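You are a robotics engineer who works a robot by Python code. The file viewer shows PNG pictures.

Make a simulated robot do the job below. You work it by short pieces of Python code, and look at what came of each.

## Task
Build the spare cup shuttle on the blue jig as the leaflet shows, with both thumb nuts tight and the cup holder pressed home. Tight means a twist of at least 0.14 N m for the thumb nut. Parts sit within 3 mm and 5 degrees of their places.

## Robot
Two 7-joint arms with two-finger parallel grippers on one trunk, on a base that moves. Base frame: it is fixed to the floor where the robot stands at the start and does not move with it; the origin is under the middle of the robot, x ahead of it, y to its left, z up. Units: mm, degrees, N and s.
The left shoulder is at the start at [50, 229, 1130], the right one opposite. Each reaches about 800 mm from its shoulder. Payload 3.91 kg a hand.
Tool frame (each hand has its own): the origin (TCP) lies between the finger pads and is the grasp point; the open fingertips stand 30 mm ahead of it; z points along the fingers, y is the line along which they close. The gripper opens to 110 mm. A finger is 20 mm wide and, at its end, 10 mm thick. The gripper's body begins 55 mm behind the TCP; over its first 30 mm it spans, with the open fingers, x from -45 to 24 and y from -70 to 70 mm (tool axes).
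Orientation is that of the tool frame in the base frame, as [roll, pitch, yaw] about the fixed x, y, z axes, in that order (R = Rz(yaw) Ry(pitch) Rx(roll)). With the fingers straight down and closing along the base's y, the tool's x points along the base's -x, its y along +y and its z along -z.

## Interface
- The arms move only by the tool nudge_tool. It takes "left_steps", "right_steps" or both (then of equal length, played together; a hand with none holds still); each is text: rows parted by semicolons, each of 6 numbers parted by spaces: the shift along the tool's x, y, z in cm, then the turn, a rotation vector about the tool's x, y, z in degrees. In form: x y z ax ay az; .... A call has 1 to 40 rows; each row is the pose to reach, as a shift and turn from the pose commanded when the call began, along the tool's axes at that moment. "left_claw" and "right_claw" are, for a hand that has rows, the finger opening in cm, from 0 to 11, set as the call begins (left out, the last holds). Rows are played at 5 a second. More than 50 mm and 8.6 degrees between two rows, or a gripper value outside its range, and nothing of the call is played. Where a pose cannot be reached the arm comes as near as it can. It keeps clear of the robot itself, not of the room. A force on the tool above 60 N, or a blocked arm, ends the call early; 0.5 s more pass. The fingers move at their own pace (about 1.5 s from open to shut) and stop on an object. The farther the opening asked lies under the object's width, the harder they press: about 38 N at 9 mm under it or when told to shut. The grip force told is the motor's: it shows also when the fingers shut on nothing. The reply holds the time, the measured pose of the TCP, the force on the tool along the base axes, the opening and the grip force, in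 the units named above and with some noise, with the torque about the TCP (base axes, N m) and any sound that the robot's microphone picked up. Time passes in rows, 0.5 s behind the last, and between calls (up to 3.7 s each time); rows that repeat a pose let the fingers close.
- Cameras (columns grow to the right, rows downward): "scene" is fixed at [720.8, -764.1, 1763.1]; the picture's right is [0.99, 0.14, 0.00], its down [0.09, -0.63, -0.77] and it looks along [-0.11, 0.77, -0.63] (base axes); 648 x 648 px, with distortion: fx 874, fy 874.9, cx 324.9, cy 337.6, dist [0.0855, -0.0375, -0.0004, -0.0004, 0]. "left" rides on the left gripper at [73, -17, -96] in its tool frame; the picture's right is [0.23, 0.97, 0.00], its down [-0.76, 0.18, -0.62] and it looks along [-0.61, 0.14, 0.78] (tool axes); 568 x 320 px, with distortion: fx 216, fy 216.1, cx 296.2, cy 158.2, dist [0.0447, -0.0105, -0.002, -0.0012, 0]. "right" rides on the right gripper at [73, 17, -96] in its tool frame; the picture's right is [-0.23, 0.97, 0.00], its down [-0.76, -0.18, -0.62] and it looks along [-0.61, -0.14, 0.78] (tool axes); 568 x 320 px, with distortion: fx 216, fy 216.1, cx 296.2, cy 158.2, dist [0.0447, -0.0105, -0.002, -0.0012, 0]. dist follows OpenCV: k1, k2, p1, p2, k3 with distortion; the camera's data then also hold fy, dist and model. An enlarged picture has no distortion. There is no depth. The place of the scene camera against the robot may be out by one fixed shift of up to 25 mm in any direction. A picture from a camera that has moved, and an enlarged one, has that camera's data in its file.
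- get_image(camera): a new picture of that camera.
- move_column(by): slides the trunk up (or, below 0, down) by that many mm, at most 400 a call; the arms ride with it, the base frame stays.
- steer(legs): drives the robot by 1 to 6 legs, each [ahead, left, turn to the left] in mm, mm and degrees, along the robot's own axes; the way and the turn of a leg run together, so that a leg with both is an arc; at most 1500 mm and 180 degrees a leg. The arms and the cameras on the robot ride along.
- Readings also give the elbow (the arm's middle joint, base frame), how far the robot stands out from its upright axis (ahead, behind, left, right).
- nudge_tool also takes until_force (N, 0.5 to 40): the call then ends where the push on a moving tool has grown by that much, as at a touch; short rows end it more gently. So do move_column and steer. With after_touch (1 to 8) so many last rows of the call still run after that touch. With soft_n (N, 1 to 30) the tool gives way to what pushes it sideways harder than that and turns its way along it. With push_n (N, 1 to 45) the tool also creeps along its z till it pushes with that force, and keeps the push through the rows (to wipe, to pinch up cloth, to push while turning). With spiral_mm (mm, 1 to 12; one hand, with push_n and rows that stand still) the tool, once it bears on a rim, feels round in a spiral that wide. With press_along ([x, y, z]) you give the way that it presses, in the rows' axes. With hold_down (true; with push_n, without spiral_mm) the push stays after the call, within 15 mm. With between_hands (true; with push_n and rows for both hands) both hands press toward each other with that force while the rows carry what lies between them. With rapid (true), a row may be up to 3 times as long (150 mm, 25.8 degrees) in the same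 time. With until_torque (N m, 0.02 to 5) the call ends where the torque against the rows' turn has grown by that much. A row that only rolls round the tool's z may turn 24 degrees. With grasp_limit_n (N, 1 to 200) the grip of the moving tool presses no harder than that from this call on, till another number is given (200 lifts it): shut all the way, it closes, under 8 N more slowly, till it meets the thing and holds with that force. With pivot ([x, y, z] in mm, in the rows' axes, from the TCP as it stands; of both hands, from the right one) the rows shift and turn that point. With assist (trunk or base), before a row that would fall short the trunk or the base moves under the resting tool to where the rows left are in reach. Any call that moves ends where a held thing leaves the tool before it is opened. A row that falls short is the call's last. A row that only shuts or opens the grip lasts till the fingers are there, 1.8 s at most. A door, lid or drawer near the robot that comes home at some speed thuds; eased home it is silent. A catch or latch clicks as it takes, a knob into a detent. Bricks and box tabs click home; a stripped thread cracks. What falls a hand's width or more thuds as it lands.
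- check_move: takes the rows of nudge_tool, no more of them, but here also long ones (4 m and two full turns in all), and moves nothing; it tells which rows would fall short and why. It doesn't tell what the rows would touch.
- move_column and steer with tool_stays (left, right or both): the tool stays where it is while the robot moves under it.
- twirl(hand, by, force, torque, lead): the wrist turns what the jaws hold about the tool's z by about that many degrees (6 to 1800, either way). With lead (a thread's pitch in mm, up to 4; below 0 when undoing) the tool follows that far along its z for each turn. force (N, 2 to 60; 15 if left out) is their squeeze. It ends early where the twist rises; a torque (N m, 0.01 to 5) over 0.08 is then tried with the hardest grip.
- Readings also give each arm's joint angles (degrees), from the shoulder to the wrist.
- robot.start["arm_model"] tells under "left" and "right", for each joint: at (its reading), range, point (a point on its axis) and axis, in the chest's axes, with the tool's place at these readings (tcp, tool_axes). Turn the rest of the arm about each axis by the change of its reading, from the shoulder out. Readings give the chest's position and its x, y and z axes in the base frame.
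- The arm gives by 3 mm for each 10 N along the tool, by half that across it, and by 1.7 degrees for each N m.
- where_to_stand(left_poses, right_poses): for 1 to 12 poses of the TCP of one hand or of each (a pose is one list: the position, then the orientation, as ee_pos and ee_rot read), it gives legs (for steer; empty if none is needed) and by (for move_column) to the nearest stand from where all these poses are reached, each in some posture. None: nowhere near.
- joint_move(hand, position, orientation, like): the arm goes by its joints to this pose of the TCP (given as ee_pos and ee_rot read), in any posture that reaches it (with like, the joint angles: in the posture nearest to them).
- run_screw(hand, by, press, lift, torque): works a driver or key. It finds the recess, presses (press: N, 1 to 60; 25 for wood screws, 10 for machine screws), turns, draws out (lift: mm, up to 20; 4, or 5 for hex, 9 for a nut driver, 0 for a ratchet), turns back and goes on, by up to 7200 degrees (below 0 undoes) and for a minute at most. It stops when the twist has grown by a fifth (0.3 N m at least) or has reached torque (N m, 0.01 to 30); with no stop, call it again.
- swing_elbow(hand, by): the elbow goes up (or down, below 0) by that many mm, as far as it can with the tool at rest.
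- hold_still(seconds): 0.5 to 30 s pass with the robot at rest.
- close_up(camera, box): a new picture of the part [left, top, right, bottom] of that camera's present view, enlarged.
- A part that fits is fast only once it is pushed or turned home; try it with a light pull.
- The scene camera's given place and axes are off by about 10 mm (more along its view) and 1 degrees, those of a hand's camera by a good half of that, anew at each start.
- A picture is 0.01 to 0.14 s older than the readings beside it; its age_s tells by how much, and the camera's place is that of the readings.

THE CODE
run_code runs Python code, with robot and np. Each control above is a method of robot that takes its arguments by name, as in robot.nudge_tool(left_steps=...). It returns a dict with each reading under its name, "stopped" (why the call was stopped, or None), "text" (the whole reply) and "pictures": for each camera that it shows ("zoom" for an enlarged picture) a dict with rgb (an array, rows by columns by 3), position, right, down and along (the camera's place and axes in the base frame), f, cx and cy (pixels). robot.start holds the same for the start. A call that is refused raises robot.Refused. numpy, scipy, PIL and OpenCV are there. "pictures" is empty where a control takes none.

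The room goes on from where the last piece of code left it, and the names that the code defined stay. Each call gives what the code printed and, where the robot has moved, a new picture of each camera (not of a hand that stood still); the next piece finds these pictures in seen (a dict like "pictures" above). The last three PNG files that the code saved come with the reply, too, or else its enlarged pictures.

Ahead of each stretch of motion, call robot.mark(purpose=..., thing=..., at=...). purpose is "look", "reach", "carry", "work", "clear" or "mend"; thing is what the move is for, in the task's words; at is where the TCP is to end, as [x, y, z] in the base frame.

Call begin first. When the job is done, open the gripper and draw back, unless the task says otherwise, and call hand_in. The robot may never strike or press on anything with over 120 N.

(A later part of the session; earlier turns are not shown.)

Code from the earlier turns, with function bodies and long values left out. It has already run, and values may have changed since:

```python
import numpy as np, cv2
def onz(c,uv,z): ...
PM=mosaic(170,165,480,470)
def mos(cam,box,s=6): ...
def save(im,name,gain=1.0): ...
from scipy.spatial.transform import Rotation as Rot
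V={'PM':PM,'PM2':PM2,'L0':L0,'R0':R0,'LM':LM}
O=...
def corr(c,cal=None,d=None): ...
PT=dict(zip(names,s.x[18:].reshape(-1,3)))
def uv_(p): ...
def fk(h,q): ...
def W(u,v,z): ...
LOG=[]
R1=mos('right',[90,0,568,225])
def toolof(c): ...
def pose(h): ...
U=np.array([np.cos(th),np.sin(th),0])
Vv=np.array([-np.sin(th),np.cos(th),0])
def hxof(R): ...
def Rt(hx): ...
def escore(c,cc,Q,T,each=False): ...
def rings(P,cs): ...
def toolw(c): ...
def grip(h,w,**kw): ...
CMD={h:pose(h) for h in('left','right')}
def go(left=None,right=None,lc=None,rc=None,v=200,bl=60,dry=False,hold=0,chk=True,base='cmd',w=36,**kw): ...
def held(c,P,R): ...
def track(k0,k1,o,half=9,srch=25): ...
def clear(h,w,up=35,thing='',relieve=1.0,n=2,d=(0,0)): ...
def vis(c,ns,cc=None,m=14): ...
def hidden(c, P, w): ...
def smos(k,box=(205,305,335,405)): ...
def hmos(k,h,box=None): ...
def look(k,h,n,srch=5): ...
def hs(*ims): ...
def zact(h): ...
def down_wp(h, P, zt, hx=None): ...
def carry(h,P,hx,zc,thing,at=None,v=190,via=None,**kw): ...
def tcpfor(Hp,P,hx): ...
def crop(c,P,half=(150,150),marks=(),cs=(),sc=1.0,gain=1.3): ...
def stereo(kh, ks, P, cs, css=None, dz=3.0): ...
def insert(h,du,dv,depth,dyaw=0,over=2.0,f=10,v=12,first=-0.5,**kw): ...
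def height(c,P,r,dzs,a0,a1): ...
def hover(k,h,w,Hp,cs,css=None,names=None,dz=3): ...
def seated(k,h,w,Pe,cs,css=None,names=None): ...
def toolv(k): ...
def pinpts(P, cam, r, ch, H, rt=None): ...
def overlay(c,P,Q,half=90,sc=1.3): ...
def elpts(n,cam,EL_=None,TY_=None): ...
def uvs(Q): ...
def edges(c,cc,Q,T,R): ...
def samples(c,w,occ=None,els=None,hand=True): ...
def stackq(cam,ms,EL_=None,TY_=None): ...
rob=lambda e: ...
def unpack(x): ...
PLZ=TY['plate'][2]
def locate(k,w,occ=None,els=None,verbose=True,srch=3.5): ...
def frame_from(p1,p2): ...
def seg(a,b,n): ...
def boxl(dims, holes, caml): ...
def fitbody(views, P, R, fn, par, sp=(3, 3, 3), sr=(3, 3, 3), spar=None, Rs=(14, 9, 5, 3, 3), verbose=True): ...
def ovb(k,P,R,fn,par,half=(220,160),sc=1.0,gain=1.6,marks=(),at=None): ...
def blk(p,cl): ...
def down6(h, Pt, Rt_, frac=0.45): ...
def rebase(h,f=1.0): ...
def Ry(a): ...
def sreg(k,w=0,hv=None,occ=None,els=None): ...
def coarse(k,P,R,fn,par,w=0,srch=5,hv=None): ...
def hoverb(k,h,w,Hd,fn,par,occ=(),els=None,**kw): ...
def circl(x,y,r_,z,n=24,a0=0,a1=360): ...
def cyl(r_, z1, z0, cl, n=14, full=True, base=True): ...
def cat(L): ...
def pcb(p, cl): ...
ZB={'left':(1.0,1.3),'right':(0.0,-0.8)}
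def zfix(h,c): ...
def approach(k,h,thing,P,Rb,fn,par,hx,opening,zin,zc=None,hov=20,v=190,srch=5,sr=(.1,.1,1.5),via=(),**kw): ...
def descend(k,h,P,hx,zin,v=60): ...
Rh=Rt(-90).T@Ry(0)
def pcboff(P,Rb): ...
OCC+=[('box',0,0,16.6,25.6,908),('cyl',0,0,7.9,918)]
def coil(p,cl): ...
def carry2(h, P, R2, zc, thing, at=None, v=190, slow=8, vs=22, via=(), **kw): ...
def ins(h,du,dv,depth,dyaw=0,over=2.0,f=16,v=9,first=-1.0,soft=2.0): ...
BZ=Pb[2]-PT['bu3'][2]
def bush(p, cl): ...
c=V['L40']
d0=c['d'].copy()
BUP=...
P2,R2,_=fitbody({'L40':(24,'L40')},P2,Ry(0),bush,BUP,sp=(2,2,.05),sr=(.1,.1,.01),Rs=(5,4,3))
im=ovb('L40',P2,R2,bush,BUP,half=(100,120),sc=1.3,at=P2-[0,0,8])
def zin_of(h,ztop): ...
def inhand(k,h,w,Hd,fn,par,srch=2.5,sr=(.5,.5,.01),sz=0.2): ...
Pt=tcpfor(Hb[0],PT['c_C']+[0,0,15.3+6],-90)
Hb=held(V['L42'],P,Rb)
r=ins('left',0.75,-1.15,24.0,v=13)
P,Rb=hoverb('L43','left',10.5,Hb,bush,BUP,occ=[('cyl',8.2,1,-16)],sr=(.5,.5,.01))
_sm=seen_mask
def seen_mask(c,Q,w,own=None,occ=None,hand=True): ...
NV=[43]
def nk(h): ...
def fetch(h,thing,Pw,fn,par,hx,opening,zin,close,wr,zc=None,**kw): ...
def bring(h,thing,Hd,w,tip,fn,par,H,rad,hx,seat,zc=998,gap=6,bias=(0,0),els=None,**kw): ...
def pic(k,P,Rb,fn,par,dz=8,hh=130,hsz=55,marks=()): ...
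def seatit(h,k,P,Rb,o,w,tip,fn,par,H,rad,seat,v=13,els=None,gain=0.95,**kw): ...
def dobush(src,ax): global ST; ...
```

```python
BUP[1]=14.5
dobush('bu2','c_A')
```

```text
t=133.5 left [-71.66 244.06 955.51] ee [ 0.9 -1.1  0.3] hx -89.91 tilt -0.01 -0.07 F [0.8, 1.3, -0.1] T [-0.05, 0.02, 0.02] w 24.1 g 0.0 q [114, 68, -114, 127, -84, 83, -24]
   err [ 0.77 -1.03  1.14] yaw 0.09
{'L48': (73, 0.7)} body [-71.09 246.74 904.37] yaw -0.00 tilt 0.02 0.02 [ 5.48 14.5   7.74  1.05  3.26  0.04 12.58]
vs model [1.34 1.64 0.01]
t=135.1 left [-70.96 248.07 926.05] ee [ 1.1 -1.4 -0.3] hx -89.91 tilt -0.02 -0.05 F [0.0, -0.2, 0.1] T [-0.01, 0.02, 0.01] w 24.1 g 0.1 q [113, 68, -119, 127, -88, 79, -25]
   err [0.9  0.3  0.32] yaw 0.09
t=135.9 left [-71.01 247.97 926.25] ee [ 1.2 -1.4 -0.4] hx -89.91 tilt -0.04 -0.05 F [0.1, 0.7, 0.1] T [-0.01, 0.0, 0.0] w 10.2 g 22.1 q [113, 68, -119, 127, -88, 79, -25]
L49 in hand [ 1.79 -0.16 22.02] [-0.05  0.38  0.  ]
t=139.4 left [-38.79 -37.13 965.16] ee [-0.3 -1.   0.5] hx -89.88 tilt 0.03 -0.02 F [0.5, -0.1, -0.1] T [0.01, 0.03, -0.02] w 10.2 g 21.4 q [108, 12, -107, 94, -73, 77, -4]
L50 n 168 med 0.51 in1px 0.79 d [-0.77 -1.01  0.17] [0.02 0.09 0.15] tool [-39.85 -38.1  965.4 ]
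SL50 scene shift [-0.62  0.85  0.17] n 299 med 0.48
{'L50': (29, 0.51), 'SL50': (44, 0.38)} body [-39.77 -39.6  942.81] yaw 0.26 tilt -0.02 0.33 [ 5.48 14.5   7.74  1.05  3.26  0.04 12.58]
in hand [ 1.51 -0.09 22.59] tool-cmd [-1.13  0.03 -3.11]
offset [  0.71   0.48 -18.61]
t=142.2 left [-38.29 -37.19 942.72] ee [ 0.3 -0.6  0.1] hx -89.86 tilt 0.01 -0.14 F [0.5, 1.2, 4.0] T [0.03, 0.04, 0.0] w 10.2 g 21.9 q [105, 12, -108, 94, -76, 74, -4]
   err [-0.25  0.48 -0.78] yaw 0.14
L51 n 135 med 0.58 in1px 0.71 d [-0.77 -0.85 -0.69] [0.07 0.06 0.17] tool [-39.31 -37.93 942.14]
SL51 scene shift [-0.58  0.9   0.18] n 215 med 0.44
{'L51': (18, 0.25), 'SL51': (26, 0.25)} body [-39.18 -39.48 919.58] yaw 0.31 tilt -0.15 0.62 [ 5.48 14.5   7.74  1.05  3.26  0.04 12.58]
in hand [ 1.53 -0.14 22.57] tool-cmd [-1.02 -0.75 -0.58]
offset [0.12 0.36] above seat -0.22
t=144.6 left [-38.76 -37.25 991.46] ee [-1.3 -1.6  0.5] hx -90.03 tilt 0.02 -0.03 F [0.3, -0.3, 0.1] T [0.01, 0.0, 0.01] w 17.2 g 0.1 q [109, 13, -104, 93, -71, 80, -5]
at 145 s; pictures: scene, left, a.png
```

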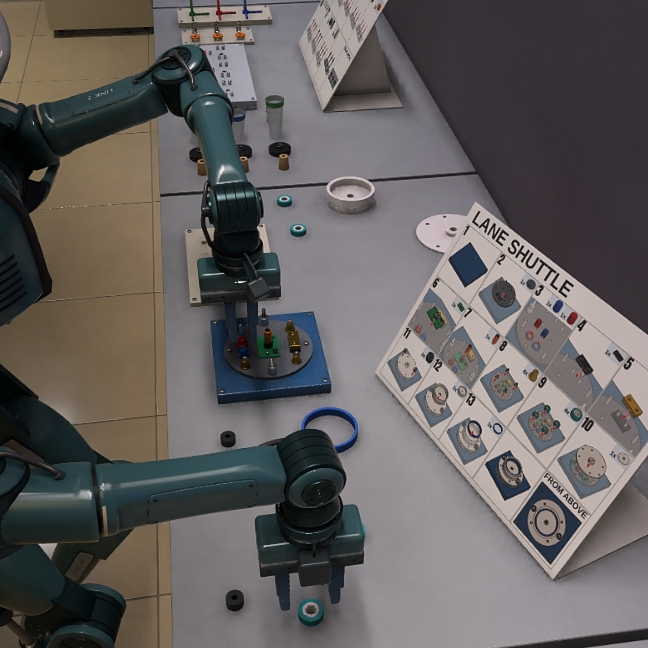

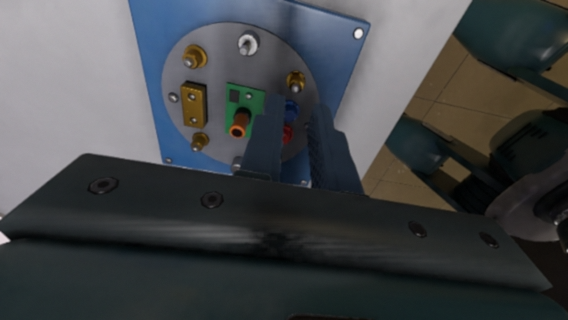

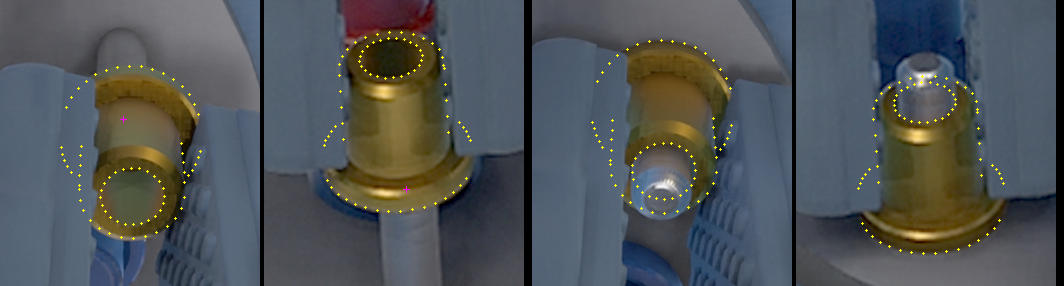

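```python
dobush('bu1','c_B')
```

```text
t=147.0 left [-89.55 184.45 955.81] ee [ 0.7 -1.4 -0.2] hx -90.08 tilt -0.06 -0.08 F [0.3, 0.2, 0.7] T [0.02, 0.02, 0.01] w 24.0 g 0.0 q [113, 56, -113, 129, -82, 79, -12]
   err [-2.45  1.74  1.45] yaw -0.08
{'L52': (74, 0.75)} body [-86.72 183.41 904.37] yaw -0.00 tilt 0.01 0.03 [ 5.48 14.5   7.74  1.05  3.26  0.04 12.58]
vs model [0.38 0.7  0.01]
t=148.5 left [-83.87 181.63 926.08] ee [ 0.  -1.5 -1.4] hx -90.04 tilt -0.07 -0.11 F [0.9, 0.6, -0.2] T [0.03, 0.01, 0.01] w 24.0 g 0.0 q [109, 55, -115, 128, -87, 76, -12]
   err [ 0.4  -0.04  0.41] yaw -0.04
t=149.3 left [-83.89 181.63 926.19] ee [ 0.  -1.6 -1.4] hx -90.04 tilt -0.07 -0.11 F [0.1, -0.2, 0.1] T [0.02, 0.01, -0.02] w 9.9 g 21.5 q [109, 55, -115, 128, -87, 76, -12]
L53 in hand [-1.68 -0.16 21.44] [0.01 0.12 0.  ]
t=152.0 left [-38.77  36.68 965.38] ee [-1.4  0.3  0.9] hx -90.06 tilt -0.14 0.11 F [-1.2, -0.2, 0.0] T [0.01, -0.02, -0.02] w 9.9 g 21.3 q [109, 26, -109, 105, -75, 76, -7]
L54 n 201 med 0.29 in1px 0.90 d [-1.56  0.46  0.22] [ 0.05 -0.01  0.16] tool [-40.47  37.17 965.65]
SL54 scene shift [-0.6   0.91  0.15] n 352 med 0.48
{'L54': (25, 0.23), 'SL54': (35, 0.5)} body [-40.26  38.75 944.5 ] yaw 0.09 tilt 0.11 -0.06 [ 5.48 14.5   7.74  1.05  3.26  0.04 12.58]
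in hand [-1.53 -0.26 21.15] tool-cmd [-1.68  0.54 -2.3 ]
offset [  1.12   0.35 -20.3 ]
t=155.0 left [-38.79  38.45 942.55] ee [ 0.8 -3.   0.4] hx -90.15 tilt -0.10 0.17 F [-0.7, 1.0, 4.2] T [0.05, 0.04, -0.03] w 9.9 g 21.4 q [107, 26, -110, 105, -78, 74, -6]
   err [-1.06  1.49  1.3 ] yaw -0.15
L55 n 198 med 0.29 in1px 0.86 d [-0.36 -1.32 -0.98] [ 0.03 -0.05  0.22] tool [-39.32  37.09 941.57]
SL55 scene shift [-0.6   0.9   0.16] n 342 med 0.47
{'L55': (14, 0.61), 'SL55': (17, 0.78)} body [-39.18  39.   919.8 ] yaw 0.07 tilt 0.06 0.11 [ 5.48 14.5   7.74  1.05  3.26  0.04 12.58]
in hand [-1.85 -0.16 21.77] tool-cmd [-0.53 -1.37 -0.98]
offset [0.04 0.1 ] above seat 0.00
t=157.4 left [-38.59  37.28 991.14] ee [ 1.6 -0.4  1.2] hx -90.12 tilt -0.20 0.06 F [0.1, -0.2, -0.7] T [0.03, 0.01, -0.03] w 16.8 g 0.1 q [111, 26, -106, 105, -73, 80, -8]
at 157 s; pictures: scene, left, a.png
```

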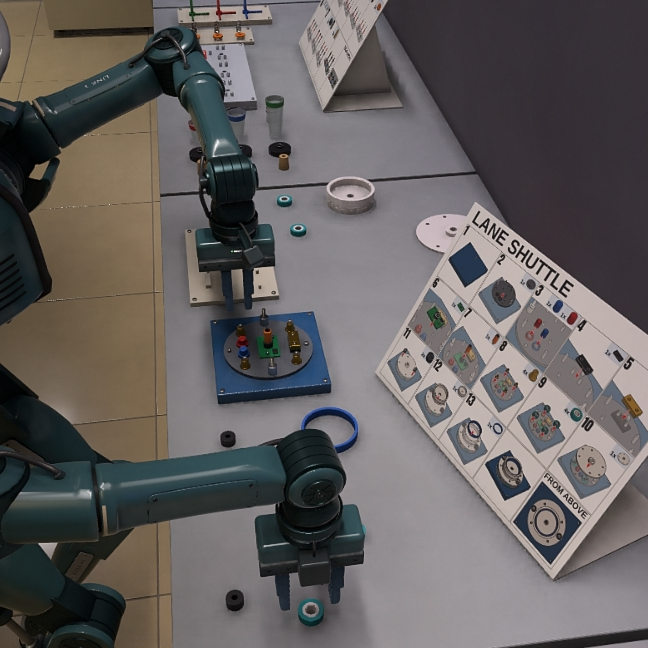

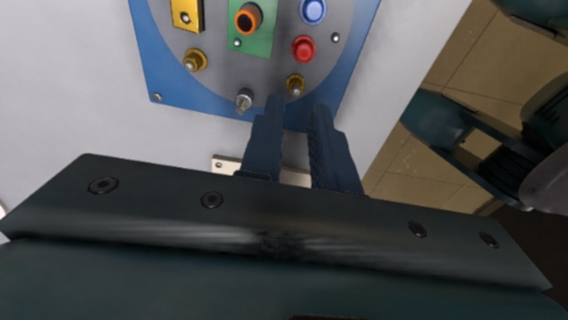

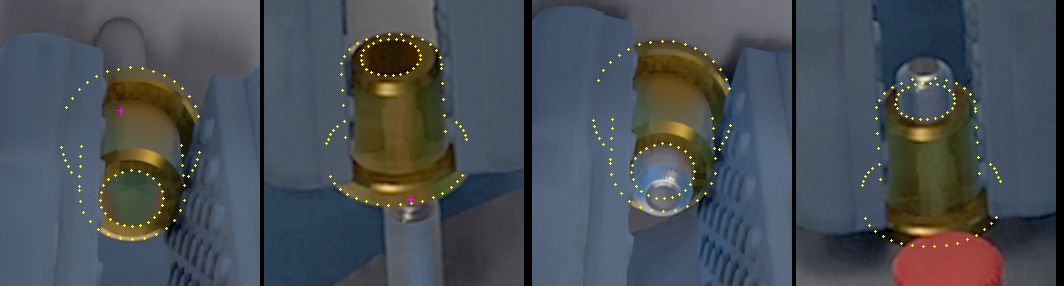

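```python
def roller(p,cl):
    # p: r, height, hub r, bore r, bore chamfer, outer chamfer
    return cat([circl(0,0,p[2],0,36),circl(0,0,p[3],-p[4],24)]+cyl(p[0],-p[5],-p[1],cl,n=24,full=False))
Pr,_,ROP=fitbody({k:(None,None) for k in('PM2','R0','R3')},PT['rol1'],Ry(0),roller,[15,10.5,9.9,5.7,.8,.4],sp=(1,1,.3),spar=[.5,1,.3,.3,.5,.3],sr=(.1,.1,.01),Rs=(6,4,3,3))
RZ=Pr[2]-PT['rol1'][2]
kL=nk('left');PL3,_=approach(kL,'left','roller',PT['rol3']+[0,0,RZ],Ry(0),roller,ROP,-90,44,23,sr=(.1,.1,.01))
def lookpart(h,Pw,fn,par,opening):
    k=nk(h);hmos(k,h,[170,0,430,170]);zfix(h,V[k])
    P2,R2,_=fitbody({k:(opening,k)},coarse(k,Pw,Ry(0),fn,par,opening,5,k),Ry(0),fn,par,sp=(2,2,.05),sr=(.1,.1,.01),Rs=(6,4,3));print('vs model',uv_(P2)-uv_(Pw));return k,P2
k,P2=lookpart('right',PT['rol2']+[0,0,RZ],roller,ROP,46)
im=ovb(k,P2,Ry(0),roller,ROP,half=(200,200),sc=.7,at=P2-[0,0,4])
robot.mark(purpose='reach',thing='roller',at=(P2+[0,0,23]).round(0).tolist())
descend(k,'right',P2,90,23);r=grip('right',24);w=r['right_width'];assert 28.5<w<30.5
Hr=inhand(nk('right'),'right',w,(np.array([0,0,zin_of('right',P2[2])]),Rt(90).T@Ry(0)),roller,ROP)
RSEAT=PLZ+2.6+11
k,P,Rb,o=bring('right','roller',Hr,w,PT['c_D'],roller,ROP,11,15.5,90,RSEAT,gap=3);save(hs(im,pic(k,P,Rb,roller,ROP,8,hh=220,hsz=80,marks=[PT['c_D']])),'a.png')
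```

```text
{'PM2': (118, 0.24), 'R0': (118, 0.76), 'R3': (118, 0.24)} body [  68.84 -354.09  890.72] yaw -0.00 tilt -0.02 -0.00 [14.94 10.45  9.75  5.81  0.74  0.23]
t=160.5 left [ 95.55 355.61 939.1 ] ee [-0.8 -0.3 -0.3] hx -90.15 tilt -0.16 0.04 F [0.1, -0.2, -0.1] T [0.01, -0.01, -0.01] w 44.1 g 0.0 q [105, 60, -113, 82, -81, 81, -62]
   err [-0.35 -2.86 -1.61] yaw -0.15
{'L56': (118, 0.5)} body [ 97.51 358.46 890.73] yaw 0.00 tilt -0.00 0.01 [14.94 10.45  9.75  5.81  0.74  0.23]
vs model [ 1.61 -0.01  0.02]
{'R57': (118, 0.73)} body [  -0.29 -458.23  890.73] yaw 0.00 tilt 0.00 -0.01 [14.94 10.45  9.75  5.81  0.74  0.23]
vs model [ 0.41 -0.32  0.02]
t=162.1 right [  -0.47 -457.8   914.38] ee [-0.4  0.9 -0.1] hx 89.94 tilt -0.03 0.10 F [-0.4, -1.3, 0.0] T [0.02, 0.01, 0.02] w 45.6 g 0.1 q [96, 56, -106, 74, -84, 80, -82]
   err [-1.36 -0.43  0.18] yaw -0.06
t=162.9 right [  -0.47 -457.78  914.36] ee [-0.3  0.9 -0.1] hx 89.94 tilt -0.04 0.12 F [0.5, -0.3, 0.0] T [-0.03, 0.01, -0.01] w 29.0 g 18.7 q [96, 56, -106, 74, -84, 80, -82]
R58 in hand [-1.56 -0.13 23.83] [ 0.09 -0.25  0.  ]
t=167.2 right [ 36.71 -39.65 961.28] ee [ 2.   0.6 -0.5] hx 89.94 tilt -0.08 0.03 F [0.1, -0.2, -0.5] T [-0.03, 0.03, 0.02] w 29.0 g 19.6 q [98, 8, -100, 74, -79, 84, -34]
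R59 n 141 med 0.46 in1px 0.84 d [ 0.42  1.66 -1.85] [ 0.   -0.02  0.16] tool [ 37.34 -38.03 959.43]
SR59 scene shift [-0.66  0.91  0.17] n 280 med 0.49
{'R59': (81, 0.25), 'SR59': (49, 0.8)} body [ 37.16 -39.61 935.52] yaw 0.10 tilt 0.05 0.12 [14.94 10.45  9.75  5.81  0.74  0.23]
in hand [-1.6  -0.15 23.91] tool-cmd [-1.93 -0.61 -2.6 ]
offset [  1.98   0.64 -11.32]
at 167 s; pictures: scene, right, left, a.png
```

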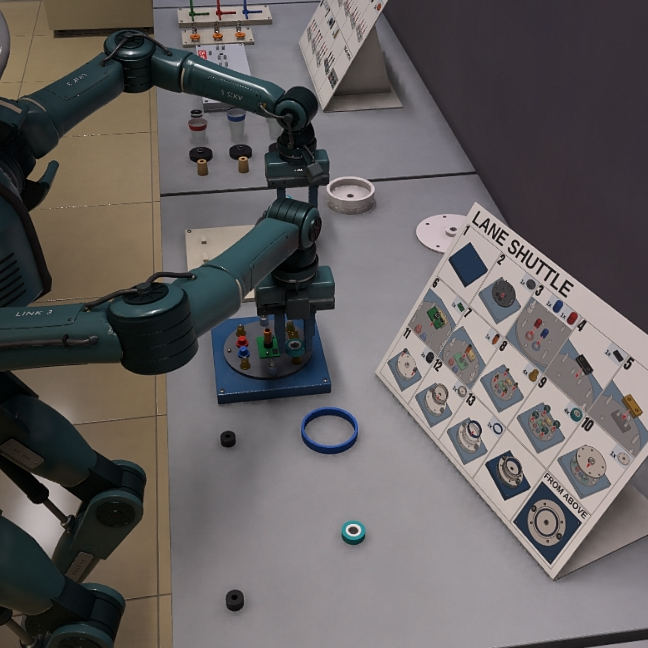

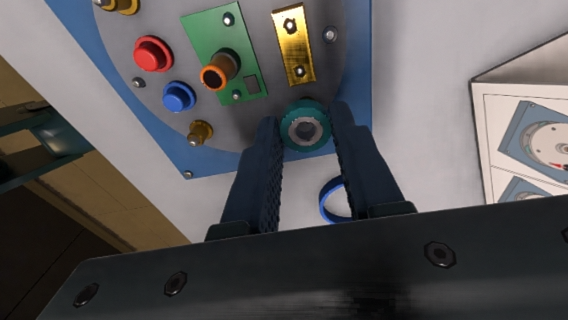

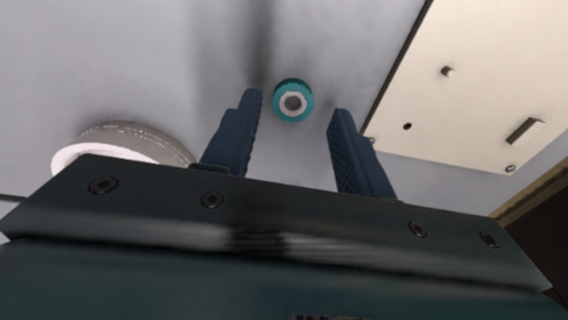

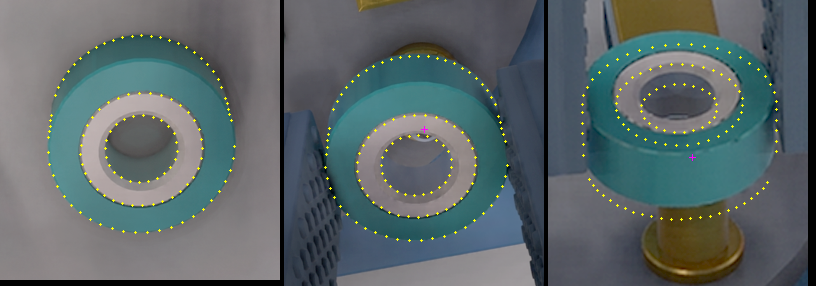

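```python
def fitheld(k,w,Hd,fn,par,dz=3.0,**kw):
    p,R=toolw(V[k]);Rb=R@Hd[1];P0=coarse(k,p+R@Hd[0],Rb,fn,par,w,srch=1.6,hv=k)
    cs=corr(V['S'+k]);d=P0-corr(V[k])['position'];d/=-d[2];Q,T=fn(np.array(par,float),Rb.T@(cs['position']-P0));Q=P0+Q@Rb.T;T=T@Rb.T
    m=seen_mask(V['S'+k],Q,w,occ=[],hand=V[k]);ts=np.arange(-dz,dz+.01,.1)
    if m.sum()>10:
        s=[max(escore(V['S'+k],cs,Q[m]+t*d+a*U,T[m]) for a in(-.2,0,.2))-0.006*t*t for t in ts];P0=P0+ts[int(np.argmax(s))]*d
    P,Rb,_=fitbody({k:(w,k),'S'+k:(w,k)},P0,Rb,fn,par,**dict(dict(sp=(1,1,.8),sr=(.7,.7,1),Rs=(5,4,3,3)),**kw));return P,Rb
def hoverb(k,h,w,Hd,fn,par,occ=(),els=None,**kw):
    hmos(k,h,[130,0,470,190]);smos('S'+k);p,R=toolof(V[k]);P0=uv_(p+R@Hd[0])
    oc=OCC+[(o[0],P0[0],P0[1],*o[1:-2],P0[2]+o[-2],P0[2]+o[-1]) for o in occ]
    locate(k,w,oc,els);sreg('S'+k,w,k,oc,els);P,Rb=fitheld(k,w,Hd,fn,par,**kw)
    print('in hand',held(V[k],P,Rb)[0],'tool-cmd',toolv(k)-uv_(CMD[h][0]));return P,Rb
P,Rb=fitheld(k,w,Hr,roller,ROP,sr=(.5,.5,.01));o=uv_(PT['c_D'])-uv_(P);print(o,held(V[k],P,Rb)[0])
im=pic(k,P,Rb,roller,ROP,8,hh=220,hsz=80,marks=[PT['c_D']]);save(im,'a.png')
assert 1.0<P[2]-935.5<2.6
k,P,Rb,o,r=seatit('right',k,P,Rb,o,w,PT['c_D'],roller,ROP,11,15.5,RSEAT,first=-2);save(hs(im,pic(k,P,Rb,roller,ROP,4,hh=220,hsz=80)),'a.png')
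```

```text
{'R59': (105, 0.49), 'SR59': (97, 0.5)} body [ 37.25 -38.46 937.05] yaw 0.10 tilt -0.14 0.31 [14.94 10.45  9.75  5.81  0.74  0.23]
[  1.89  -0.51 -12.85] [-0.45 -0.06 22.39]
t=169.7 right [ 39.65 -39.04 943.65] ee [ 2.   1.  -1.2] hx 89.91 tilt -0.02 0.12 F [-0.3, -0.8, 2.7] T [0.02, 0.03, 0.01] w 29.0 g 19.1 q [97, 8, -101, 73, -81, 82, -34]
   err [-1.42 -1.14  2.43] yaw -0.09
R60 n 143 med 0.50 in1px 0.80 d [-0.79  1.04 -2.84] [ 0.   -0.05  0.19] tool [ 39.13 -38.06 940.81]
SR60 scene shift [-0.7   0.96  0.32] n 226 med 0.45
{'R60': (99, 0.52), 'SR60': (91, 0.25)} body [ 39.08 -38.49 918.39] yaw 0.09 tilt -0.18 0.20 [14.94 10.45  9.75  5.81  0.74  0.23]
in hand [-0.47 -0.07 22.42] tool-cmd [-0.52  0.99 -2.84]
offset [ 0.06 -0.49] above seat 0.15
at 170 s; pictures: scene, right, a.png
```

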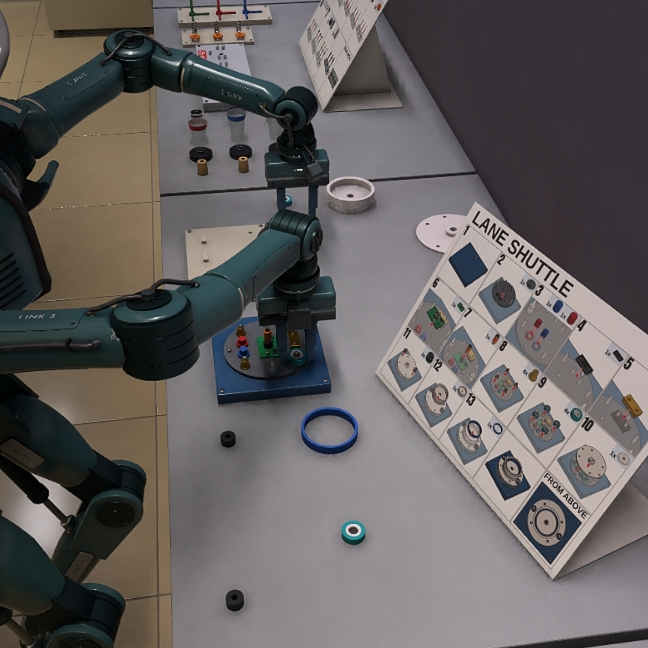

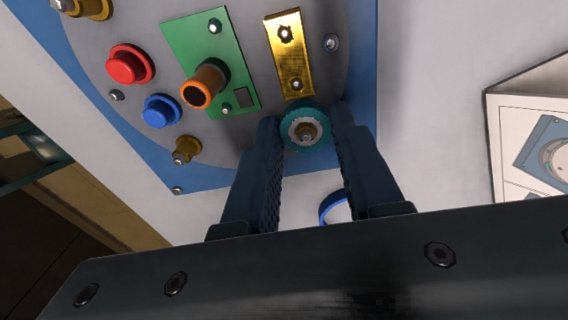

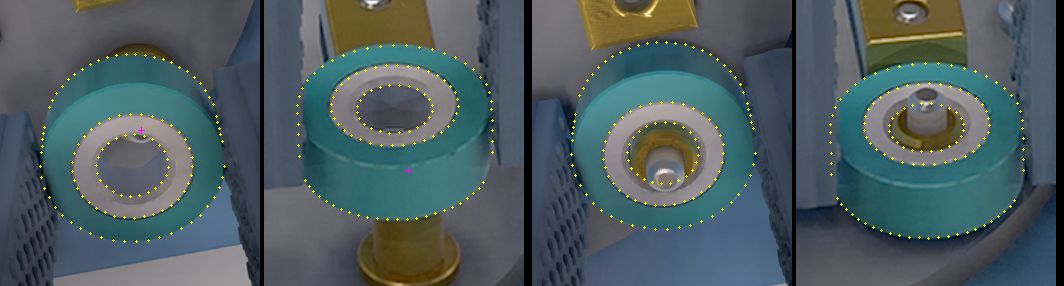

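```python
ZB['right']=(-1.3,-0.8);RSEAT=918.3
def occroll(ax): OCC.append(('cyl',*uv_(PT[ax])[:2],15.6,918.9))
clear('right',36,up=50,thing='roller',relieve=1.0);occroll('c_D')
def placeroller(h,hx,Hr,w,ax,bias=(0,0)):
    global ST
    k,P,Rb,o=bring(h,'roller',Hr,w,PT[ax],roller,ROP,11,15.5,hx,RSEAT,gap=4,bias=bias);im=pic(k,P,Rb,roller,ROP,8,hh=220,hsz=80,marks=[PT[ax]]);save(im,'a.png');ST=(k,P,Rb,o,w)
    assert np.hypot(*o[:2])<3
    k,P,Rb,o,r=seatit(h,k,P,Rb,o,w,PT[ax],roller,ROP,11,15.5,RSEAT,first=-2,over=2.3);save(hs(im,pic(k,P,Rb,roller,ROP,4,hh=220,hsz=80)),'a.png');ST=(k,P,Rb,o,w)
    assert abs(P[2]-RSEAT)<0.9 and np.hypot(*o[:2])<1.1
    clear(h,36,up=50,thing='roller',relieve=1.0);occroll(ax)
Hr,w=fetch('right','roller',PT['rol1']+[0,0,RZ],roller,ROP,90,44,23,24,(28.5,30.5))
placeroller('right',90,Hr,w,'c_A',bias=(0.8,0))
```

```text
t=172.1 right [ 39.71 -38.8  991.51] ee [ 0.2  0.8 -0.9] hx 90.05 tilt 0.03 0.07 F [0.5, 0.4, 0.7] T [-0.01, 0.01, -0.01] w 35.9 g 0.1 q [101, 8, -98, 73, -78, 87, -35]
t=175.1 right [  70.54 -352.34  938.33] ee [-0.2 -0.1 -0.9] hx 89.99 tilt -0.04 -0.02 F [0.4, -0.1, 1.2] T [0.0, 0.03, -0.01] w 43.4 g 0.0 q [95, 39, -101, 65, -83, 84, -73]
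   err [ 1.42  1.45 -2.39] yaw -0.01
{'R61': (118, 0.28)} body [  69.39 -353.74  890.71] yaw -0.00 tilt -0.00 -0.01 [14.94 10.45  9.75  5.81  0.74  0.23]
vs model [ 0.27  0.05 -0.01]
t=176.6 right [  69.12 -354.29  916.02] ee [ 0.1  0.8 -1.6] hx 89.99 tilt -0.02 -0.02 F [-0.5, 0.3, 0.6] T [0.04, 0.0, 0.01] w 43.4 g 0.1 q [93, 39, -102, 65, -84, 82, -73]
   err [ 1.16  0.9  -1.43] yaw -0.01
t=177.1 right [  69.1  -354.29  915.92] ee [ 0.   0.9 -1.6] hx 89.99 tilt -0.02 -0.01 F [-1.5, -0.1, -0.8] T [0.02, 0.03, 0.0] w 29.2 g 19.7 q [93, 39, -102, 65, -84, 82, -73]
R62 in hand [ 0.5   0.02 23.64] [-0.03 -0.21  0.  ]
t=180.8 right [-37.03 -39.3  958.92] ee [ 1.1  0.3 -0.4] hx 90.04 tilt -0.01 0.07 F [-0.2, 0.3, -0.1] T [-0.01, 0.0, 0.02] w 28.9 g 20.2 q [100, 15, -100, 95, -81, 82, -20]
R63 n 105 med 0.28 in1px 0.96 d [-0.74  1.4  -1.22] [-0.01  0.01  0.11] tool [-37.67 -37.93 957.71]
SR63 scene shift [-0.57  0.95  0.17] n 222 med 0.49
{'R63': (107, 0.56), 'SR63': (100, 0.24)} body [-37.7  -37.6  933.63] yaw 0.15 tilt 0.18 0.09 [14.94 10.45  9.75  5.81  0.74  0.23]
in hand [ 0.3  -0.01 24.08] tool-cmd [ 0.61  1.7  -5.13]
offset [-1.36 -1.52 -9.43]
t=183.2 right [-38.11 -39.81 944.04] ee [ 0.4 -0.7 -1.1] hx 90.06 tilt 0.04 0.04 F [0.0, -0.7, 4.3] T [-0.04, 0.0, 0.02] w 28.9 g 19.9 q [99, 15, -101, 95, -82, 81, -20]
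   err [ 1.46  1.26 -1.17] yaw 0.06
R64 n 117 med 0.48 in1px 0.96 d [-0.99  0.52 -1.72] [-0.01 -0.02  0.09] tool [-38.98 -39.33 942.34]
SR64 scene shift [-0.61  0.98  0.22] n 200 med 0.45
{'R64': (100, 0.6), 'SR64': (92, 0.32)} body [-38.93 -39.06 918.22] yaw 0.15 tilt 0.31 0.26 [14.94 10.45  9.75  5.81  0.74  0.23]
in hand [ 0.27  0.02 24.12] tool-cmd [-0.86  0.48 -1.7 ]
offset [-0.12 -0.06] above seat -0.08
t=185.6 right [-38.71 -40.45 992.29] ee [-1.   0.9 -0.7] hx 90.00 tilt -0.03 0.01 F [0.2, -0.1, -0.3] T [-0.01, 0.02, 0.0] w 36.2 g 0.1 q [103, 16, -97, 95, -78, 86, -20]
at 186 s; pictures: scene, right, a.png
```

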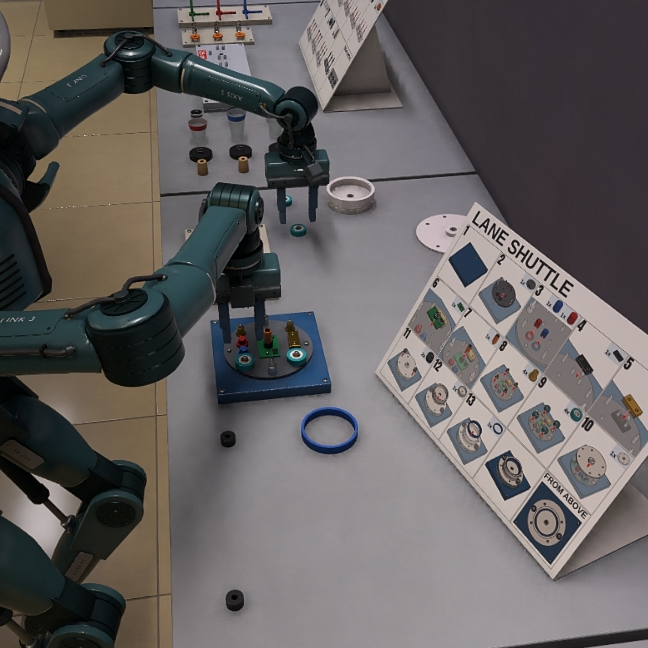

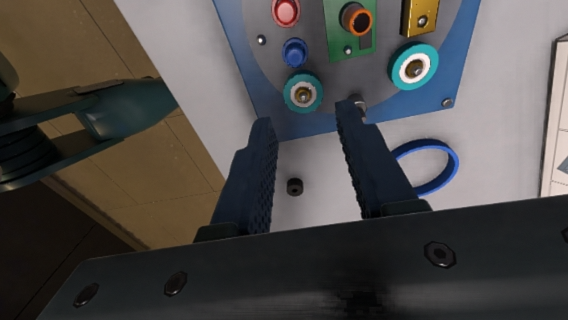

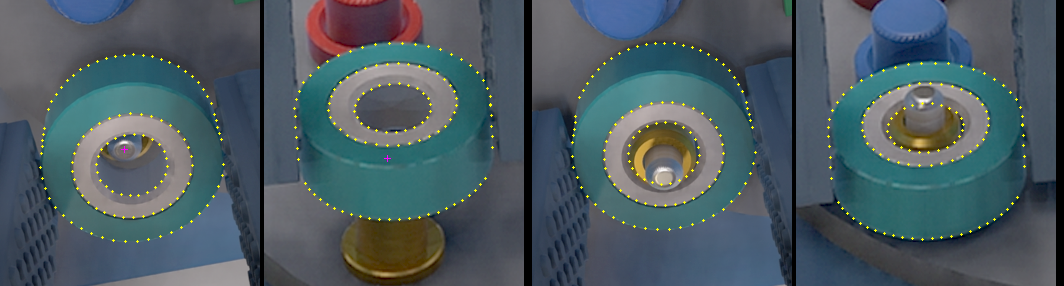

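```python
def desc_wp(k,h,P,hx,zin):
    p,R=toolw(V[k]);pc,Rc=CMD[h];d=P+[0,0,zin]-p;R2=Rot.from_euler('z',hx-hxof(Rc),degrees=True).as_matrix()@Rc
    return [(pc+d*[1,1,.45],R2),(pc+d,R2)]
CMD['right']=(CMD['right'][0]-[0,0,2.5],CMD['right'][1])
robot.mark(purpose='reach',thing='roller',at=(PL3+[0,0,23]).round(0).tolist())
r=go(left=desc_wp(kL,'left',PL3,-90,23),right=[(W(-150,-290,1000),90)],rc=36,v=190,bl=8)
r=grip('left',24);w=r['left_width'];assert 28.5<w<30.5
Hr=inhand(nk('left'),'left',w,(np.array([0,0,zin_of('left',PL3[2])]),Rh),roller,ROP)
placeroller('left',-90,Hr,w,'c_C',bias=(0.8,-0.8))
```

```text
t=188.3 left [ 97.8  361.36 914.28] ee [-0.6 -1.2  0.1] hx -90.09 tilt -0.26 0.01 F [0.7, 0.1, 0.0] T [-0.01, 0.02, 0.03] w 44.1 g 0.0 q [102, 59, -114, 80, -81, 78, -63]
t=188.3 right [-149.42 -291.29  999.04] ee [-0.5  0.1 -0.2] hx 90.02 tilt 0.04 0.12 F [0.8, -0.4, 0.2] T [-0.02, -0.02, -0.03] w 36.2 g 0.1 q [106, 69, -97, 126, -81, 93, -41]
   err [-0.06  0.04 -0.86] yaw -0.09
   err [ 0.58 -1.29 -0.96] yaw 0.02
t=189.0 left [ 97.83 361.55 914.18] ee [-0.6 -1.2  0.1] hx -90.08 tilt -0.27 0.01 F [0.6, 0.1, -0.5] T [0.0, 0.01, 0.02] w 28.5 g 17.4 q [102, 59, -114, 80, -81, 78, -63]
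Traceback (most recent call last):
  File "code71", line 8, in <module>
    r=grip('left',24);w=r['left_width'];assert 28.5<w<30.5
                                               ^^^^^^^^^^^
AssertionError
at 189 s; pictures: scene, right, left
```

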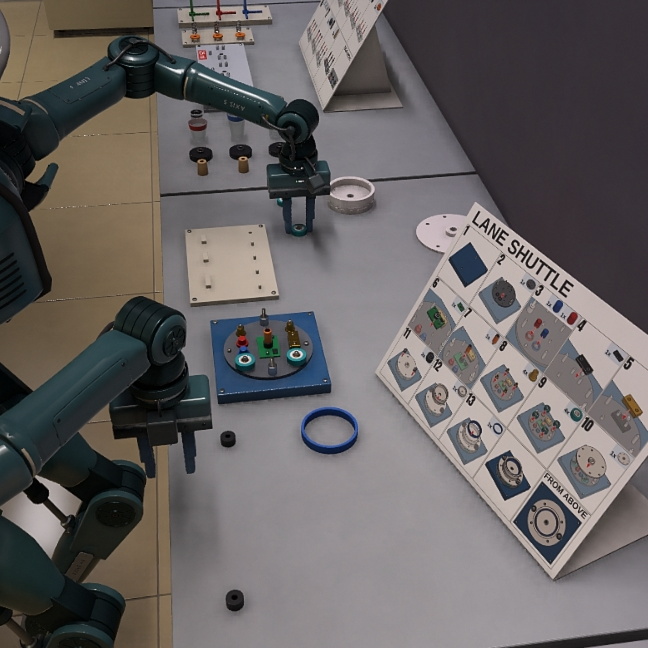

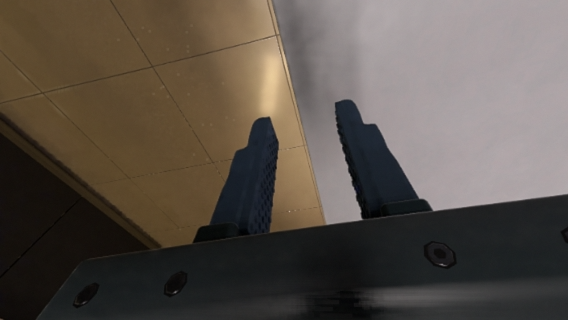

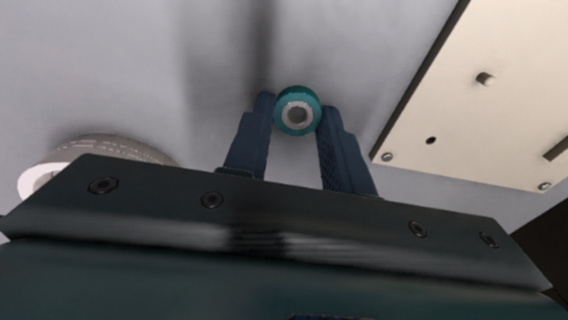

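```python
Hr=inhand(nk('left'),'left',w,(np.array([0,0,zin_of('left',PL3[2])]),Rh),roller,ROP,srch=3.5)
placeroller('left',-90,Hr,w,'c_C',bias=(0.8,-0.8))
```

```text
L65 in hand [ 1.95 -0.1  23.54] [-0.14 -0.22 -0.  ]
t=192.8 left [ 40.98  39.03 958.91] ee [-0.1 -1.   1.7] hx -90.05 tilt -0.16 0.05 F [-0.2, -0.7, -0.3] T [-0.01, 0.02, -0.01] w 28.5 g 17.0 q [105, 23, -108, 87, -75, 79, -21]
L66 n 141 med 0.46 in1px 0.87 d [-1.31 -0.46  0.34] [0.04 0.02 0.12] tool [ 39.52  38.6  959.3 ]
SL66 scene shift [-0.62  0.93  0.18] n 312 med 0.46
{'L66': (103, 0.48), 'SL66': (97, 0.53)} body [ 39.64  36.4  936.4 ] yaw 0.07 tilt -0.10 -0.32 [14.94 10.45  9.75  5.81  0.74  0.23]
in hand [ 2.24 -0.18 22.9 ] tool-cmd [-0.16 -1.73 -3.44]
offset [ -0.66   2.78 -12.2 ]
t=195.3 left [ 39.    41.48 941.98] ee [ 0.4 -1.1  1.1] hx -90.11 tilt -0.14 0.11 F [-0.6, 0.0, 4.8] T [0.02, 0.04, 0.01] w 28.5 g 17.5 q [103, 23, -109, 88, -77, 77, -21]
   err [-0.06 -1.49 -0.37] yaw -0.11
L67 n 151 med 0.27 in1px 0.84 d [-0.48  0.41 -0.77] [ 0.05 -0.04  0.14] tool [ 38.45  41.9  941.23]
SL67 scene shift [-0.59  0.92  0.14] n 327 med 0.48
{'L67': (98, 0.48), 'SL67': (78, 0.25)} body [ 38.56  39.77 918.14] yaw 0.03 tilt -0.23 -0.62 [14.94 10.45  9.75  5.81  0.74  0.23]
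in hand [ 2.18 -0.14 23.09] tool-cmd [-0.55  0.42 -0.75]
offset [ 0.42 -0.59] above seat -0.16
t=197.7 left [ 41.38  43.34 990.3 ] ee [-0.3 -1.2  0.2] hx -90.05 tilt -0.10 0.06 F [0.0, -0.5, -0.1] T [-0.01, 0.0, 0.0] w 35.3 g 0.0 q [107, 24, -106, 87, -74, 82, -22]
at 198 s; pictures: scene, left, a.png
```

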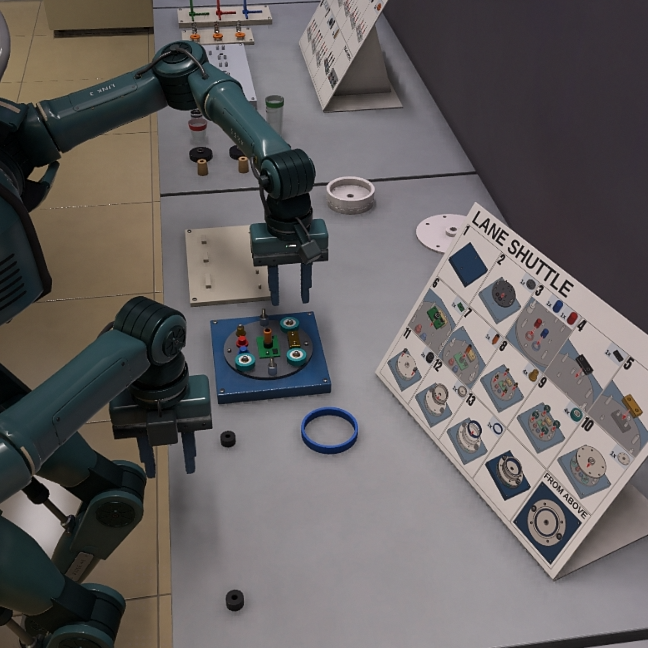

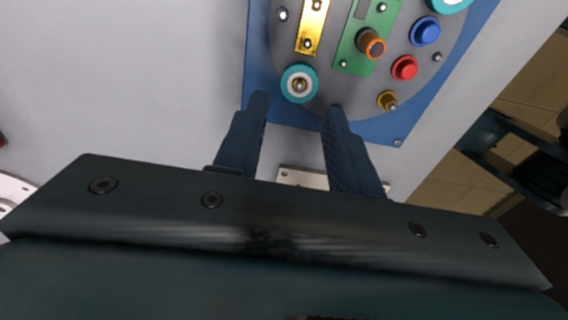

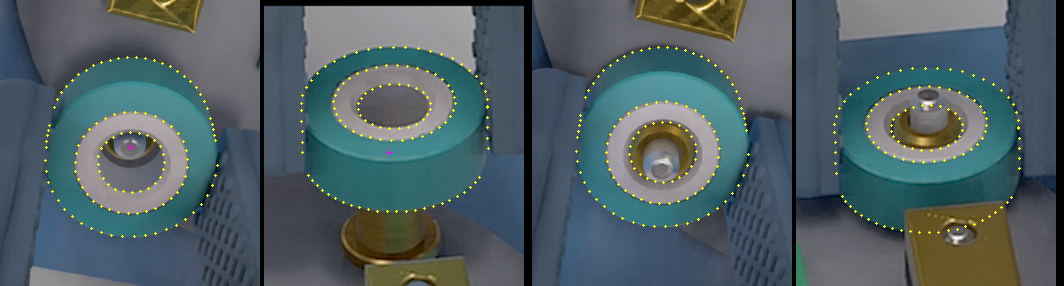

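```python
Hr,w=fetch('left','roller',PT['rol4']+[0,0,RZ],roller,ROP,-90,44,23,24,(28,30.5))
kR4=['L%d'%(NV[0]-1),'L%d'%NV[0]]
placeroller('left',-90,Hr,w,'c_B',bias=(0.5,0.5))
```

```text
t=201.3 left [ 84.85 468.51 937.4 ] ee [0.6 0.2 2.4] hx -90.05 tilt -0.15 0.04 F [0.0, -1.2, -0.3] T [0.01, 0.02, 0.01] w 43.9 g 0.1 q [104, 68, -112, 73, -83, 83, -79]
   err [ 1.5  -0.26 -3.32] yaw -0.05
{'L68': (118, 0.48)} body [ 83.98 469.31 890.73] yaw 0.00 tilt -0.00 0.01 [14.94 10.45  9.75  5.81  0.74  0.23]
vs model [0.62 0.55 0.01]
t=202.8 left [ 83.43 469.43 913.02] ee [-0.9 -1.6 -0.5] hx -90.04 tilt -0.13 0.14 F [0.9, -0.3, 0.0] T [0.0, 0.01, -0.02] w 43.9 g 0.1 q [101, 69, -112, 73, -83, 80, -79]
   err [ 0.95 -0.14 -2.48] yaw -0.04
t=203.6 left [ 81.76 469.51 912.45] ee [ 0.6 -1.8  0.1] hx -90.08 tilt 0.33 -0.05 F [0.3, -0.7, 0.5] T [0.01, 0.0, 0.01] w 28.3 g 18.8 q [101, 69, -112, 74, -83, 79, -78]
L69 in hand [-0.48 -0.16 21.94] [-0.08 -0.19  0.  ]
t=207.9 left [-38.78  39.19 958.75] ee [ 1.2 -2.2  1.3] hx -90.01 tilt -0.05 0.03 F [-0.1, 1.1, 0.2] T [0.01, 0.0, -0.01] w 28.3 g 18.7 q [107, 26, -108, 106, -77, 77, -6]
L70 n 128 med 0.48 in1px 0.93 d [-0.17 -0.59 -0.43] [ 0.04 -0.01  0.06] tool [-38.98  38.63 958.36]
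SL70 scene shift [-0.58  0.91  0.12] n 314 med 0.49
{'L70': (102, 0.73), 'SL70': (98, 0.25)} body [-38.79  39.13 936.29] yaw 0.05 tilt 0.09 -0.34 [14.94 10.45  9.75  5.81  0.74  0.23]
in hand [-0.47 -0.2  22.07] tool-cmd [-0.18 -0.49 -2.78]
offset [ -0.35  -0.02 -12.09]
t=210.3 left [-38.44  38.97 941.58] ee [0.6 0.3 0.4] hx -90.04 tilt 0.00 0.06 F [0.6, 0.4, 5.1] T [0.02, -0.02, 0.04] w 28.3 g 18.5 q [106, 26, -109, 106, -80, 75, -6]
   err [ 0.69 -0.14  0.74] yaw -0.04
L71 n 140 med 0.28 in1px 0.91 d [-0.59 -0.12 -1.43] [ 0.06 -0.07  0.1 ] tool [-39.01  38.88 940.17]
SL71 scene shift [-0.57  0.9   0.12] n 315 med 0.50
{'L71': (97, 0.5), 'SL71': (86, 0.27)} body [-38.76  39.33 918.25] yaw 0.07 tilt 0.14 -0.68 [14.94 10.45  9.75  5.81  0.74  0.23]
in hand [-0.42 -0.21 21.92] tool-cmd [-0.57 -0.09 -1.41]
offset [-0.37 -0.22] above seat -0.05
t=212.7 left [-38.17  38.55 989.14] ee [-0.1 -0.7  0.9] hx -90.05 tilt -0.00 0.11 F [-0.4, -0.1, -0.1] T [0.0, -0.02, -0.01] w 36.3 g 0.0 q [110, 27, -105, 105, -74, 80, -7]
at 213 s; pictures: scene, left, a.png
```

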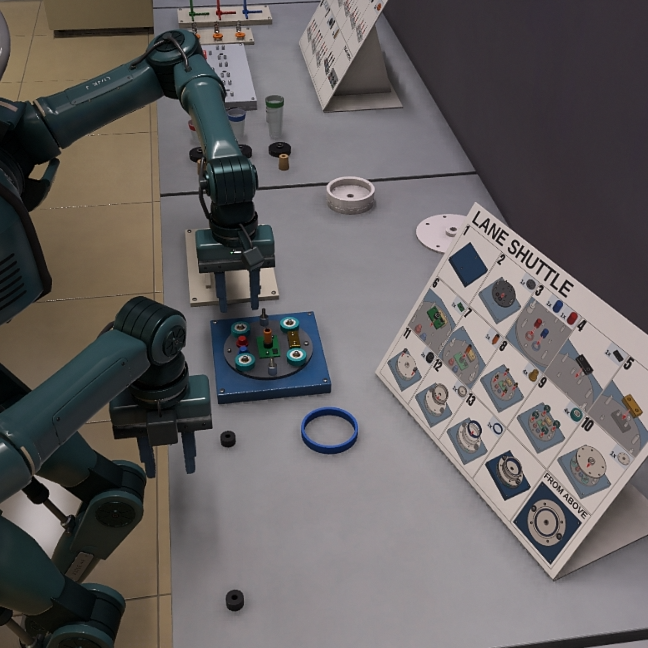

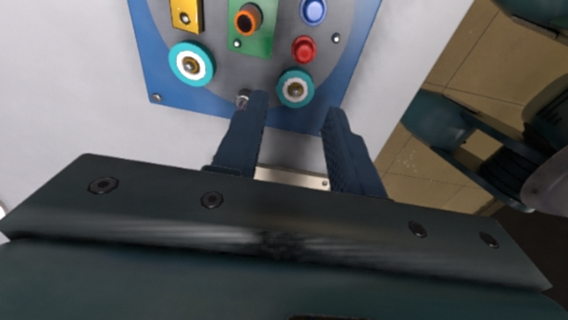

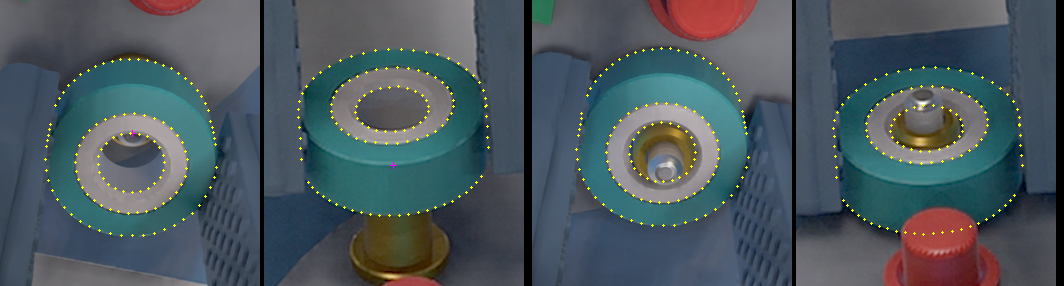

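```python
c=smos('Schk');save(c['rgb'][30:480,80:680],'a.png',1.4)
K=mos('scene',[0,340,190,648],s=3);save(K,'b.png',1.5)
rr=LOG[-1];print(rr['robot x, y, heading'],rr['chest position'],rr['stands out'],rr['trunk travel left (down, up)'])
# reach of the wrist from the shoulder
for j4 in(2,10,20,30,40):
    q=np.array([90,40,-100,j4,-80,85,-80.]);pts=fk('left',q)[2];print(j4,np.linalg.norm(pts[5]-pts[1]).round(0),end='; ')
print()
for n in('tb','t1','t2','cup'): print(n,uv_(PT[n]))
cL2=corr(V['L2']);cP=corr(PM)
for n,c_,uv in(('t3',cL2,O['t3']['L2']),('t4',cL2,O['t4']['L2']),('t5',cP,O['t5']['PM']),('t1',cP,O['t1']['PM']),('t2',cP,O['t2']['PM'])):
    d=uv_(onz(c_,uv,PT['t1'][2])[0])-uv_(PT['tb']);print(n,'r %.1f ang %.1f'%(np.hypot(*d[:2]),np.degrees(np.arctan2(d[1],d[0]))))
print('bin',[uv_(onz(cL2,uv,z)[0]).round(0) for uv,z in(((745,430),881),((700,480),920),((320,632),920))],[uv_(onz(corr(R1),(1600+u,650+v),z)[0]).round(0) for u,v,z in((375,424,881),(97,492,881),(407,470,920))])
```

```text
[43.0, 144.8, 9.3] [44.9, 149.6, 1136.1] [477.0, 295.0, 413.0, 573.0] [-356.0, 147.0]
2 611.0; 10 611.0; 20 608.0; 30 600.0; 40 587.0; 
tb [382.97 306.84 893.87]
t1 [344.05 345.8  884.92]
t2 [383.06 366.25 884.86]
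cup [212.74 452.43 896.52]
t3 r 55.3 ang 44.9
t4 r 55.1 ang -134.9
t5 r 55.3 ang -134.9
t1 r 55.1 ang 135.0
t2 r 59.4 ang 89.9
bin [array([334., 196., 881.]), array([328., 196., 920.]), array([440., 195., 920.])] [array([334., 196., 881.]), array([333.,  72., 881.]), array([321., 193., 920.])]
at 213 s; pictures: a.png, b.png
```

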